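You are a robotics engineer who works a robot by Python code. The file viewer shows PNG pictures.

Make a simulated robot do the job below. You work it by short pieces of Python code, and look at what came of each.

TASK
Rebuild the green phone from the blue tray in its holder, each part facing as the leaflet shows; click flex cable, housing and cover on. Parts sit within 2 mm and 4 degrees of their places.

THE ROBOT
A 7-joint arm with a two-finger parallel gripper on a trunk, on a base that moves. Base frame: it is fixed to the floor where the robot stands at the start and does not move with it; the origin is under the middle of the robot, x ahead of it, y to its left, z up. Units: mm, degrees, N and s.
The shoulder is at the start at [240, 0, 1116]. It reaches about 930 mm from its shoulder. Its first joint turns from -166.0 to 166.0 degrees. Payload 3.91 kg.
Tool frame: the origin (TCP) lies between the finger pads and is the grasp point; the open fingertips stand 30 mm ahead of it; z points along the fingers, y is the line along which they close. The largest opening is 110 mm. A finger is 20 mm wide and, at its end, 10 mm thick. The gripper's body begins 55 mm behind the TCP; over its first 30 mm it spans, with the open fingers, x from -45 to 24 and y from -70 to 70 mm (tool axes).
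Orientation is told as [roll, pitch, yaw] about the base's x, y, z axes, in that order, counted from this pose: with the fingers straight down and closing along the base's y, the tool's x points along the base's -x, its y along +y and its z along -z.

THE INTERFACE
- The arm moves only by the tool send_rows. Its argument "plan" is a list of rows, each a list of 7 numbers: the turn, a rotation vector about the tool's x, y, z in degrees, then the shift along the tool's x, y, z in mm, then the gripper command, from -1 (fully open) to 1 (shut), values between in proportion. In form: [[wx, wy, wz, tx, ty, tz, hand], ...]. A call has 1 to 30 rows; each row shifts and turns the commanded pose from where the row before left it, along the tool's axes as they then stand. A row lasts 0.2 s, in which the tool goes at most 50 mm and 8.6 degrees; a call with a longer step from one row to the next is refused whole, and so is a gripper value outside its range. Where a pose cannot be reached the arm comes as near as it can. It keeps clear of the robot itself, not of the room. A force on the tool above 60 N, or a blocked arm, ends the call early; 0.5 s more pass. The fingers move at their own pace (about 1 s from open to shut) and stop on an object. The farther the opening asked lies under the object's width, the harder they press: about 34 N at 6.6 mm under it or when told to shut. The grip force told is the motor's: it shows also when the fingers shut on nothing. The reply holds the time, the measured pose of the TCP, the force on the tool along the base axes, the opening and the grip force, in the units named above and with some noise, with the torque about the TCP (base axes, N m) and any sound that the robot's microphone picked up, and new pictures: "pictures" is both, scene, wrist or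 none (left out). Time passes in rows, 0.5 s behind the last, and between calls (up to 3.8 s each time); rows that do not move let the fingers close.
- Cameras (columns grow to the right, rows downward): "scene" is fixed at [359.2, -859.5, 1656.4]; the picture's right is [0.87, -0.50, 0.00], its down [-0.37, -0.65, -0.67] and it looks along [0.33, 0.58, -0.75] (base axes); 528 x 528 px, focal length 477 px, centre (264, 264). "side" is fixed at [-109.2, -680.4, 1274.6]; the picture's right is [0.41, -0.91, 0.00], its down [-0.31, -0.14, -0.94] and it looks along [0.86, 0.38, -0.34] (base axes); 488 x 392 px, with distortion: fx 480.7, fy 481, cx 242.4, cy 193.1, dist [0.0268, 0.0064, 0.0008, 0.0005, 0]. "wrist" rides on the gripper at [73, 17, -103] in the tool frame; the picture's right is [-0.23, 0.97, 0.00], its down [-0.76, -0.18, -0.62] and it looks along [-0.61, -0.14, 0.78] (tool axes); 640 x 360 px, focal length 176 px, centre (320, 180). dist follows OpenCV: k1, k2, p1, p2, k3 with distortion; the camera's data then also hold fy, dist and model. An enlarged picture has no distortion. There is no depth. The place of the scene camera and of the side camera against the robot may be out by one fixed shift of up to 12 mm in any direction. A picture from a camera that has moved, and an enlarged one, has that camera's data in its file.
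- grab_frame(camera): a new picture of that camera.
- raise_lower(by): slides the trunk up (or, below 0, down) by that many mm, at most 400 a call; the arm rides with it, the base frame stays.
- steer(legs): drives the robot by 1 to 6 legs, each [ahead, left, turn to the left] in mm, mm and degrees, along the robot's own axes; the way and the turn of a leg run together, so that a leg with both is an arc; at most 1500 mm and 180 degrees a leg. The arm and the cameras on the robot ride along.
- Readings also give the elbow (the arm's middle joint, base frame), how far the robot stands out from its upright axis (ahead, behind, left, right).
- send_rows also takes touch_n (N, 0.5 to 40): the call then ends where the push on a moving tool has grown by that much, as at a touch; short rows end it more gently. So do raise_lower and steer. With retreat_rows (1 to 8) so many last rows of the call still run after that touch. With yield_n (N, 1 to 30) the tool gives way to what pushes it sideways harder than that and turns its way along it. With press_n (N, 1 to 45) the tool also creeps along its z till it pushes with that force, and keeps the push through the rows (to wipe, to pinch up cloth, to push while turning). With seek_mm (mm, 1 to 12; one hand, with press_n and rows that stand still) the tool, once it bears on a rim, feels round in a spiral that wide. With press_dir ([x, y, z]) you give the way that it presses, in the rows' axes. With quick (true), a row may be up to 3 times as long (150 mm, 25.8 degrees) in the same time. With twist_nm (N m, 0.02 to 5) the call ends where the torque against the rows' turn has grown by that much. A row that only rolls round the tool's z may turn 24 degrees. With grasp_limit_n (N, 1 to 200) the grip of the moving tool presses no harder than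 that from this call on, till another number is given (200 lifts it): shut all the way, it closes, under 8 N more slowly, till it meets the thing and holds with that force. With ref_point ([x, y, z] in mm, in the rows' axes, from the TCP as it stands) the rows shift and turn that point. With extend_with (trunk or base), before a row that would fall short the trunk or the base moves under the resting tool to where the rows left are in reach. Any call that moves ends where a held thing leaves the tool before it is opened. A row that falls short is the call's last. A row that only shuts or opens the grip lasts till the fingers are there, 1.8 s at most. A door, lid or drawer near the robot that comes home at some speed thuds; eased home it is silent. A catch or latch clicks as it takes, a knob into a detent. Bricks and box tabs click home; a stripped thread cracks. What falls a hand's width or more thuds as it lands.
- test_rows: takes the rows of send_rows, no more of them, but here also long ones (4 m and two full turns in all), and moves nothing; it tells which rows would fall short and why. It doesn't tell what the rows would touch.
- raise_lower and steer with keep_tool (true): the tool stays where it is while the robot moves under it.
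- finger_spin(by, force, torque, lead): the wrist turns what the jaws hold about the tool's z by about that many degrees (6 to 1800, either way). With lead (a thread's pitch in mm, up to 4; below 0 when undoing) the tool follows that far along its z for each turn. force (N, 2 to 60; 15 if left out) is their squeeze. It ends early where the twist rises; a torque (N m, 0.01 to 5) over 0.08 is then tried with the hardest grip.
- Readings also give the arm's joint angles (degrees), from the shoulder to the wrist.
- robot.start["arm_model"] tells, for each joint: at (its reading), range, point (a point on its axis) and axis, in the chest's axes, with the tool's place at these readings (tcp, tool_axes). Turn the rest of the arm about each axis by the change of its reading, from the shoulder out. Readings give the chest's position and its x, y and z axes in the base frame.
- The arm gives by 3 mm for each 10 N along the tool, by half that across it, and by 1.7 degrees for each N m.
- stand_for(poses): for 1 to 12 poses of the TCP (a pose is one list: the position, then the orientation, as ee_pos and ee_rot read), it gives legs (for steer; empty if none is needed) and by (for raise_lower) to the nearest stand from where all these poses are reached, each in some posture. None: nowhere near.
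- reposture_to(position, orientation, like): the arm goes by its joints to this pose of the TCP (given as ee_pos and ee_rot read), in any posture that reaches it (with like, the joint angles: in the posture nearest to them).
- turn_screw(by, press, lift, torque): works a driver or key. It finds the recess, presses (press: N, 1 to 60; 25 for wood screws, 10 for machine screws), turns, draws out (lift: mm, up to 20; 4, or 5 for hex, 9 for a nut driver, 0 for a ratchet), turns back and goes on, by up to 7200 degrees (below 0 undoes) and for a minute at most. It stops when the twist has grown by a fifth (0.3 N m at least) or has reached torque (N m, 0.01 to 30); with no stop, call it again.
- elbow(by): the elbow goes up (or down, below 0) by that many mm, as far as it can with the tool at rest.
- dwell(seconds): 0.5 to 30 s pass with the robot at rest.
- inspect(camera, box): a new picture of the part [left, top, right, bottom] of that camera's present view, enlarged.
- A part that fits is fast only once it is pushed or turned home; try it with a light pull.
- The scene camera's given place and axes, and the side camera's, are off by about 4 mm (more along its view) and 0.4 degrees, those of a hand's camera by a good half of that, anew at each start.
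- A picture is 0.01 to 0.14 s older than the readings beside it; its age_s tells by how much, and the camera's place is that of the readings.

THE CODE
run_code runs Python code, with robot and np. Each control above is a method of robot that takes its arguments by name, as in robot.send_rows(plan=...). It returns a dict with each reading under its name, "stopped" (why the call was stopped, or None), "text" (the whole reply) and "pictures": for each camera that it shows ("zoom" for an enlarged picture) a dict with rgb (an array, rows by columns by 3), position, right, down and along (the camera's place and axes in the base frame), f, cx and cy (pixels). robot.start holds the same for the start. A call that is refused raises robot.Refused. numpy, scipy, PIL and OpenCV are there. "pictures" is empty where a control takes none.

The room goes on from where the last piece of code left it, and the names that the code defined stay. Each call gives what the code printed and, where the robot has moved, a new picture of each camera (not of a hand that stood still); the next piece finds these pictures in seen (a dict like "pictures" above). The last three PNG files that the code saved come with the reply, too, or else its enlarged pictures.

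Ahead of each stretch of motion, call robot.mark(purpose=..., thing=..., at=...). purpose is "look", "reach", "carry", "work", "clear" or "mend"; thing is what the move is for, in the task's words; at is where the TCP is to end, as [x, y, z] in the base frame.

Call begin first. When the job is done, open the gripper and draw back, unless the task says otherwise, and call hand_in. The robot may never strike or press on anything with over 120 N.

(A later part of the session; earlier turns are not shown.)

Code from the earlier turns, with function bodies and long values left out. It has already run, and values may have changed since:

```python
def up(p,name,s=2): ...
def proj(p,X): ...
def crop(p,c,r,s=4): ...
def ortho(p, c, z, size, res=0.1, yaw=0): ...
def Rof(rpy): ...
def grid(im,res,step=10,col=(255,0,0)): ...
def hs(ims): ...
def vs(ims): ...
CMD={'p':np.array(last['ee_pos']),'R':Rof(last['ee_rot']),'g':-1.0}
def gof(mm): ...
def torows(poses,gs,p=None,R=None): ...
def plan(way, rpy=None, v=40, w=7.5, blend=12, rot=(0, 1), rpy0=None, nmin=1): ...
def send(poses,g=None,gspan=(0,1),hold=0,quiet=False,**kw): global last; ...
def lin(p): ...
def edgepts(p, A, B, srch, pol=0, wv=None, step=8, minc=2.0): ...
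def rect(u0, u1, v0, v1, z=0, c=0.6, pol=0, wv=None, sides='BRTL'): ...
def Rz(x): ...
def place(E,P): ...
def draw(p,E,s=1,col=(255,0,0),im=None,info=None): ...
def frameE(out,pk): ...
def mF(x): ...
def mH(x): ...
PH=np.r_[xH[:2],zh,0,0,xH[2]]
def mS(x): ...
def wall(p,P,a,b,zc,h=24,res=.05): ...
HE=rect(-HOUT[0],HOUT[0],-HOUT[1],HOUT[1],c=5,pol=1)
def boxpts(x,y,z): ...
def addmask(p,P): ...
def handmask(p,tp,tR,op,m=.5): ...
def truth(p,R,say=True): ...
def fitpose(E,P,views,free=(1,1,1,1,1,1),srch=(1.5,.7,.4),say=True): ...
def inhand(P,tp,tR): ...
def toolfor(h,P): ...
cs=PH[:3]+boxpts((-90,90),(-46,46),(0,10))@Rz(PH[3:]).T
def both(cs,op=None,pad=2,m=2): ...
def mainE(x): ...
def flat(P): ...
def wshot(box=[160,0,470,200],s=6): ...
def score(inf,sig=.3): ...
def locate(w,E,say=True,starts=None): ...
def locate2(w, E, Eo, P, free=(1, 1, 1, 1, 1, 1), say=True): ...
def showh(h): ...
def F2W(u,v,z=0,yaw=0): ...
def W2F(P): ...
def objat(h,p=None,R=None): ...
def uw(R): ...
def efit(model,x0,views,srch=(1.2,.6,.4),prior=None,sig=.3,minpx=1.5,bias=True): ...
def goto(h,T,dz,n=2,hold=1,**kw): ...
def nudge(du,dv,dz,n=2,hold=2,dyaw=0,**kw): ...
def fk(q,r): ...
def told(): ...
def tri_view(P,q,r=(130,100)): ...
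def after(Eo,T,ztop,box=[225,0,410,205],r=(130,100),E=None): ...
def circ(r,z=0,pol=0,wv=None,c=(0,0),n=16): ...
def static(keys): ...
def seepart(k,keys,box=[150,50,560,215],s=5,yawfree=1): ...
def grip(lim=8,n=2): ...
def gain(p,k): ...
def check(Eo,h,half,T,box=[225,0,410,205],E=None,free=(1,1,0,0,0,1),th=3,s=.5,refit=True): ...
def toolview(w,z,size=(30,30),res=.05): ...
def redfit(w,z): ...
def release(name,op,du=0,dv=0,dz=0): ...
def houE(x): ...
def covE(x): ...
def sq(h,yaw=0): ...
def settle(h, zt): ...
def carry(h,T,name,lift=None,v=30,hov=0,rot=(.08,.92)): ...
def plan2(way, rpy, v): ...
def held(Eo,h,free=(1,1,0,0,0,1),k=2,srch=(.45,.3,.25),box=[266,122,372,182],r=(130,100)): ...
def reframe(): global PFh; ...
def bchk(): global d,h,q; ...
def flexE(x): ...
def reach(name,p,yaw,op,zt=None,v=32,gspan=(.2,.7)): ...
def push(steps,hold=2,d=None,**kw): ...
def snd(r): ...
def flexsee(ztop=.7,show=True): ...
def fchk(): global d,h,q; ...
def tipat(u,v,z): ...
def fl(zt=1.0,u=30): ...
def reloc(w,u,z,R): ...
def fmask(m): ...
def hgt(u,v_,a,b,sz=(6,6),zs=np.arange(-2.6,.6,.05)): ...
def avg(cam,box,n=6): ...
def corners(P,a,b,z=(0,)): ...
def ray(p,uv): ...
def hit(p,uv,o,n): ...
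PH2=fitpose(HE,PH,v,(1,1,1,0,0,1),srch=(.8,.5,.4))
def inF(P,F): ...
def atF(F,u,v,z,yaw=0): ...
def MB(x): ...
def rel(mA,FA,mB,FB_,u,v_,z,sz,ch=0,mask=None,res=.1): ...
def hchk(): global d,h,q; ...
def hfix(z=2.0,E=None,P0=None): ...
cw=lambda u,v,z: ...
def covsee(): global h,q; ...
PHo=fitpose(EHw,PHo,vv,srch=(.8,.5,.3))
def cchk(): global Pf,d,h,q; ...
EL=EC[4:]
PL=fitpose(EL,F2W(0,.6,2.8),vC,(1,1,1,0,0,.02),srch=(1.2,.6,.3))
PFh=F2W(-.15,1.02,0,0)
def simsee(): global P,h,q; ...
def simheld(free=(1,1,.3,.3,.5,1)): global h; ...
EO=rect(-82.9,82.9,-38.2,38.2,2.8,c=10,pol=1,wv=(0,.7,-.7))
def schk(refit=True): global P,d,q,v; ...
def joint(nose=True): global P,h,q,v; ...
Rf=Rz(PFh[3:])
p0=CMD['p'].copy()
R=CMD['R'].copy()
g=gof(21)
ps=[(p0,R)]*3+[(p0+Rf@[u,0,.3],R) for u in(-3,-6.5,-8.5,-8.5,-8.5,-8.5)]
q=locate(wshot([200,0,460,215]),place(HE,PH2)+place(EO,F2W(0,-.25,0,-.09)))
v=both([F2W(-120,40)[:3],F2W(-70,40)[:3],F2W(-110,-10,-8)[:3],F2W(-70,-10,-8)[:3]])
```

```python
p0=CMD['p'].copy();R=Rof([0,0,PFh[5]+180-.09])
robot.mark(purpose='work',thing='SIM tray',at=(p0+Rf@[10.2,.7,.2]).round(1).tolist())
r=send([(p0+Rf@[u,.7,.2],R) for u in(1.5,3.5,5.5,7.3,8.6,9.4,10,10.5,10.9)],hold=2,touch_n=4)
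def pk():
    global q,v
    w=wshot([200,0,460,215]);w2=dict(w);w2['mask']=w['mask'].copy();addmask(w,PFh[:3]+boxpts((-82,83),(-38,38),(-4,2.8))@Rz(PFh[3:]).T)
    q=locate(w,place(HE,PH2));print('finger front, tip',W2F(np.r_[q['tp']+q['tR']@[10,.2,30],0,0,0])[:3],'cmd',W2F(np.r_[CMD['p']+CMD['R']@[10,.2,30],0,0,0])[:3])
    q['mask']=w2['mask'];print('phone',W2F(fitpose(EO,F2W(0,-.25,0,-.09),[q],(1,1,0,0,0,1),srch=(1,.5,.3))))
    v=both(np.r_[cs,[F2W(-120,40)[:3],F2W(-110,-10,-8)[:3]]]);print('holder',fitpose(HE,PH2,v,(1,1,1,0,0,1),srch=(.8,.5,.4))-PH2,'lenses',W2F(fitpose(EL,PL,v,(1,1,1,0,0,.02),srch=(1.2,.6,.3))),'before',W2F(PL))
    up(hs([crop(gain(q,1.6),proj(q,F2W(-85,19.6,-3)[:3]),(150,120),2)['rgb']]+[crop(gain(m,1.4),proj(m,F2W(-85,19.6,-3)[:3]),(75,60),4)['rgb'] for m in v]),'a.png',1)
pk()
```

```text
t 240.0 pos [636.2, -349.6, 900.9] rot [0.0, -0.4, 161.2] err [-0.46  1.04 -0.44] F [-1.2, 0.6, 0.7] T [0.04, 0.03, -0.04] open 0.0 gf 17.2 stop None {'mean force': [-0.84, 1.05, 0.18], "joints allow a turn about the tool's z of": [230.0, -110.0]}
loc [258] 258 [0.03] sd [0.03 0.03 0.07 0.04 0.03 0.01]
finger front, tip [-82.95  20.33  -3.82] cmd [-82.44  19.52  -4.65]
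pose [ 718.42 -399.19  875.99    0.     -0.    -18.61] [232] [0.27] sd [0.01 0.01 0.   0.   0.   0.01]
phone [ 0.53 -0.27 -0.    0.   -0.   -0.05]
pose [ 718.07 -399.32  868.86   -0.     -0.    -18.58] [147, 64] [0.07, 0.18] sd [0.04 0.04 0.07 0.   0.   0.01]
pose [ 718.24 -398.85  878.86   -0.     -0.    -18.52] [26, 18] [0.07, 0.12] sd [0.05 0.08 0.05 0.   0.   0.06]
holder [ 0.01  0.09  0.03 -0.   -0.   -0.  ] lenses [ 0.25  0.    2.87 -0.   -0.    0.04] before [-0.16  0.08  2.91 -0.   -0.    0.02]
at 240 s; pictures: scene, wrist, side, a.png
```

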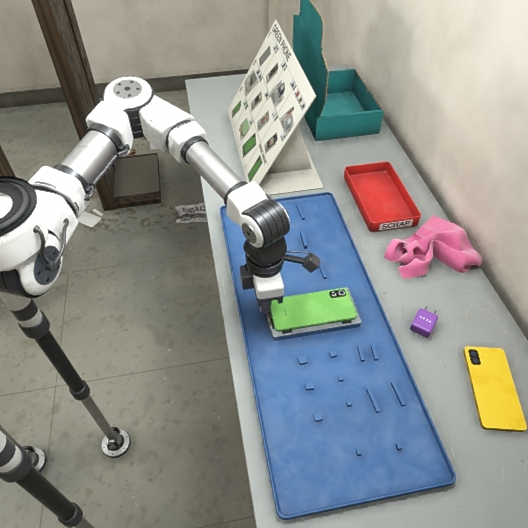

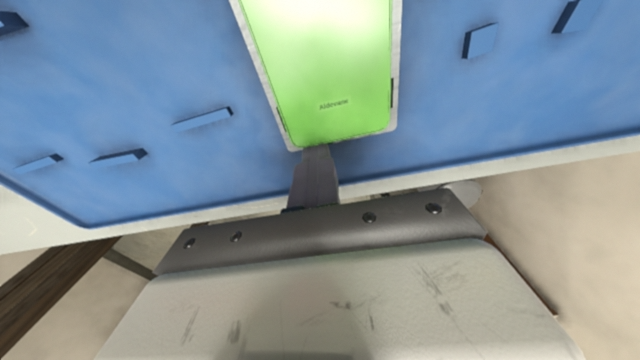

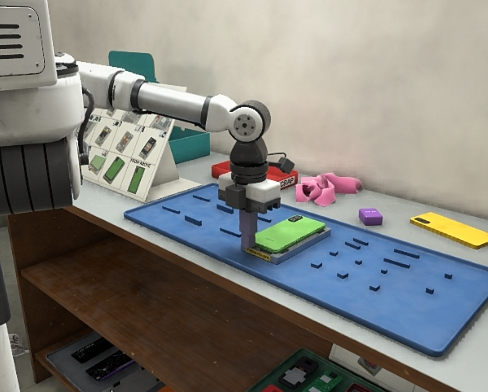

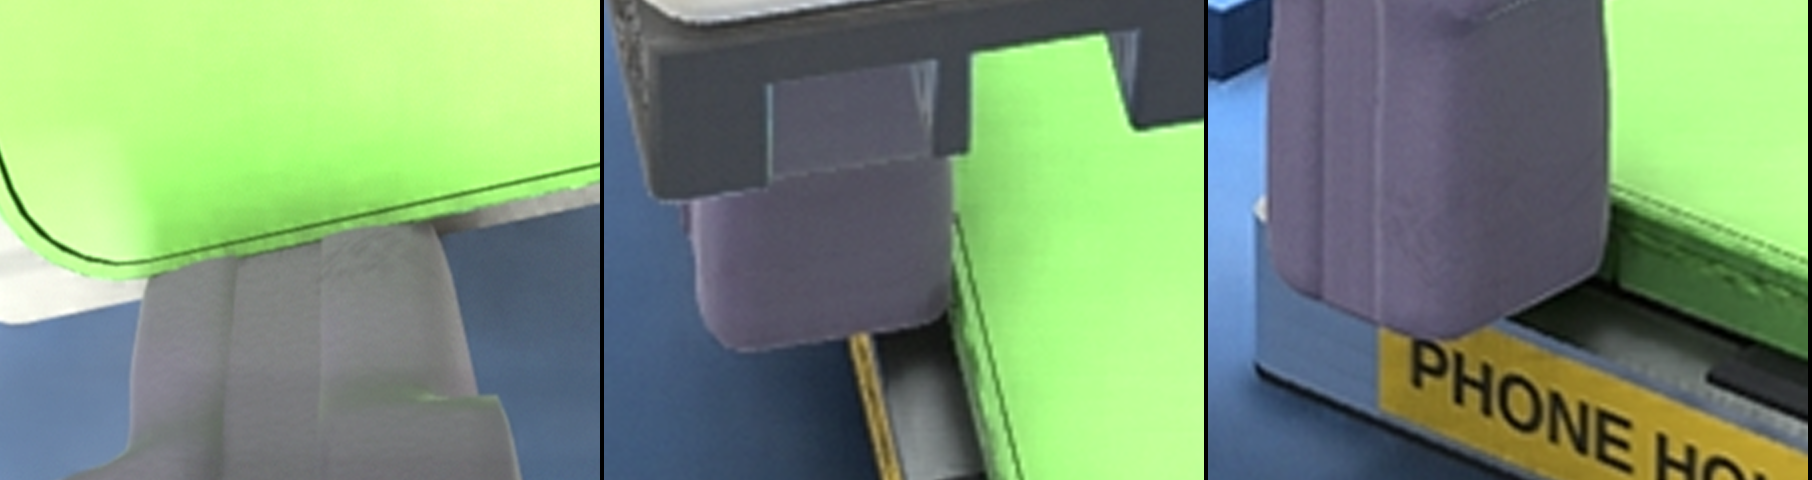

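```python
p0=CMD['p'].copy();pe=p0+Rf@[-70,0,130]
ps=plan([p0+Rf@[-16,0,2],pe],None,v=30,blend=5)
t=robot.test_rows(plan=torows(ps,[0]*len(ps)))['text'];print(len(ps),t);assert t.startswith('every row')
robot.mark(purpose='clear',thing='green phone',at=pe.round(1).tolist())
r=send(ps,-1.,gspan=(.25,.5),hold=2,grasp_limit_n=200)
v=both(np.r_[cs,corners(PHo,85,40,(4,))])
PHf=fitpose(HE,PH2,v,(1,1,1,0,0,1),srch=(.8,.5,.4));print('holder moved',PHf-PH)
Pl=fitpose(EL,PL,v,(1,1,1,0,0,.02),srch=(1.2,.6,.3));print('cover in holder',inF(Pl,PHf))
up(vs([crop(m,proj(m,PFh[:3]),(290,150),2.2)['rgb'] for m in v]),'a.png',1)
Fn=F2W(.45,-.1,0,0)
up(vs([wall(gain(v[1],1.5),Fn,(-83.1,36),(-83.1,0),-2,14,.03),grid(ortho(v[0],atF(Fn,-83,18,0),Fn[2]-1.4,(36,12),.03,Fn[5]),.03,2)]),'b.png',1)
```

```text
7 every row is in reach
t 242.0 pos [571.1, -328.5, 1031.4] rot [0.0, -0.2, 161.5] err [ 0.8  -0.14  0.06] F [0.6, -0.3, 0.6] T [-0.02, 0.02, -0.02] open 109.5 gf 0.1 stop None {'mean force': [-0.23, 0.27, 0.19], "joints allow a turn about the tool's z of": [240.0, -50.0]}
pose [ 718.05 -399.35  868.91   -0.     -0.    -18.58] [172, 82] [0.06, 0.14] sd [0.02 0.02 0.03 0.   0.   0.01]
holder moved [-0.06 -0.03  0.07 -0.   -0.    0.09]
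pose [ 718.23 -398.88  878.9    -0.     -0.    -18.52] [26, 18] [0.07, 0.1] sd [0.05 0.08 0.05 0.   0.   0.06]
cover in holder [0.02 0.5  9.99 0.   0.   0.06]
at 242 s; pictures: scene, wrist, side, a.png, b.png
```

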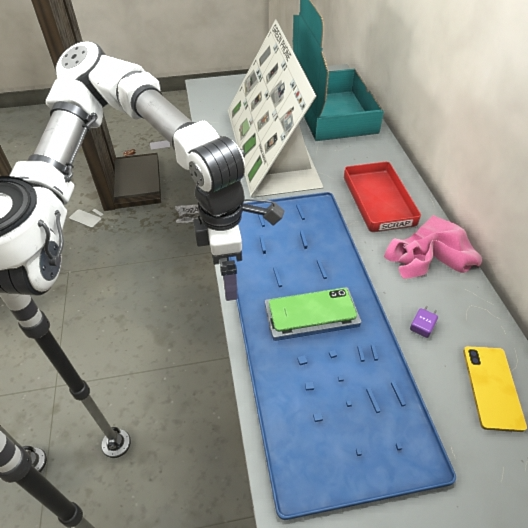

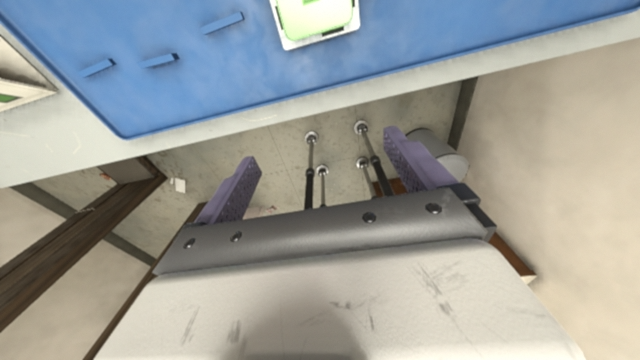

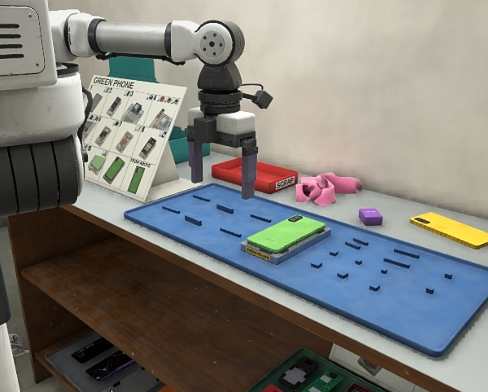

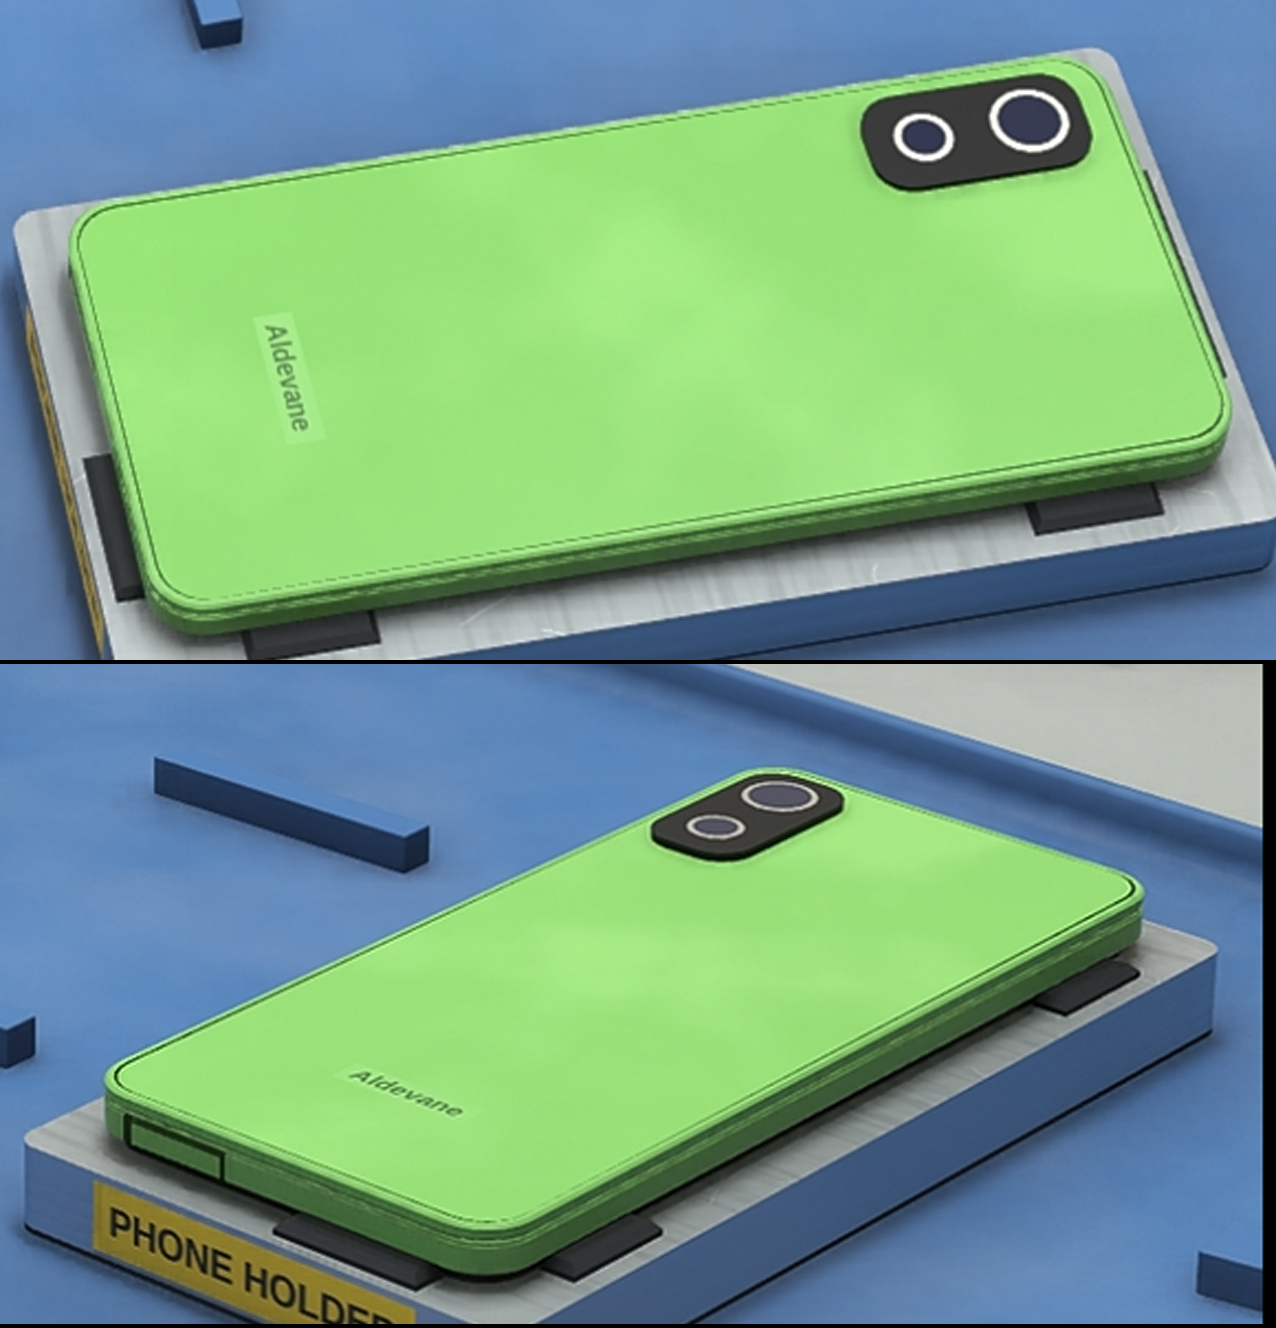

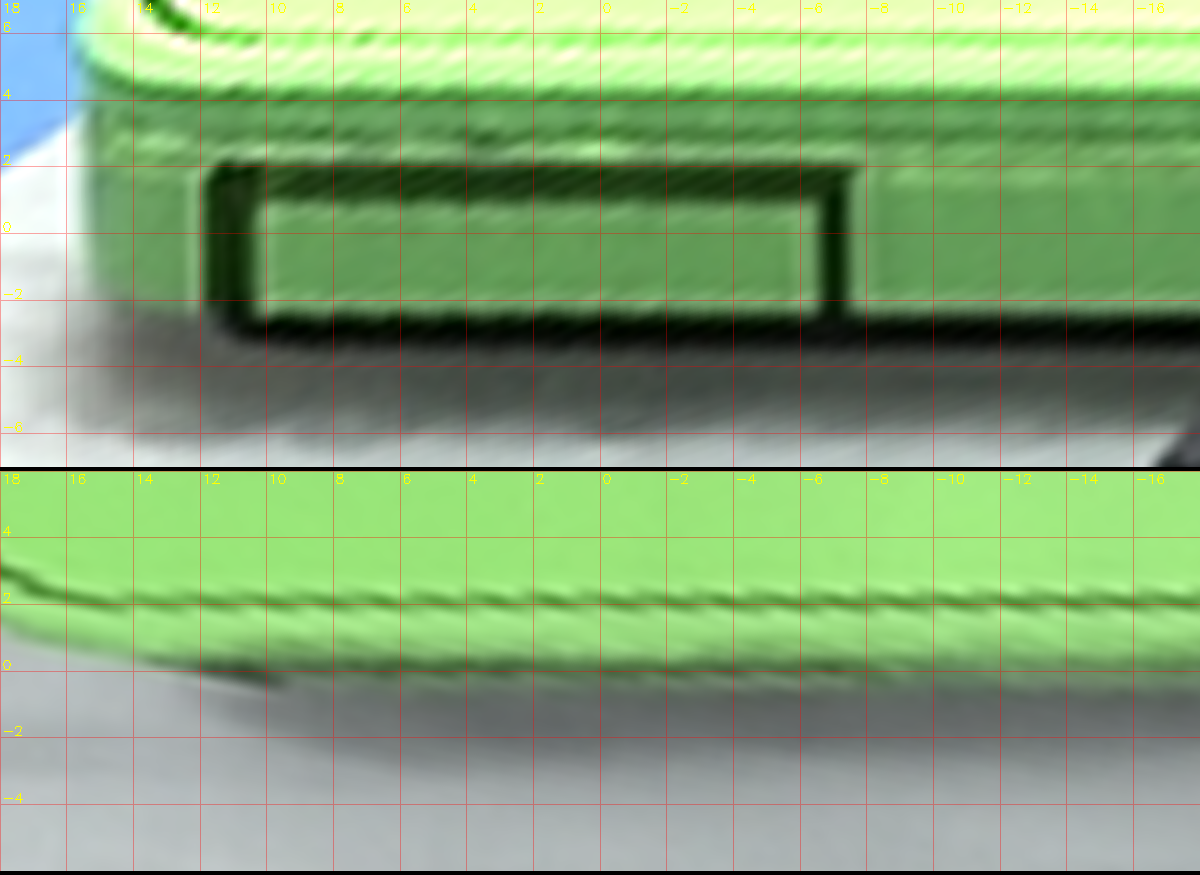

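Request:
hand_in()

```text
Handed in.
```

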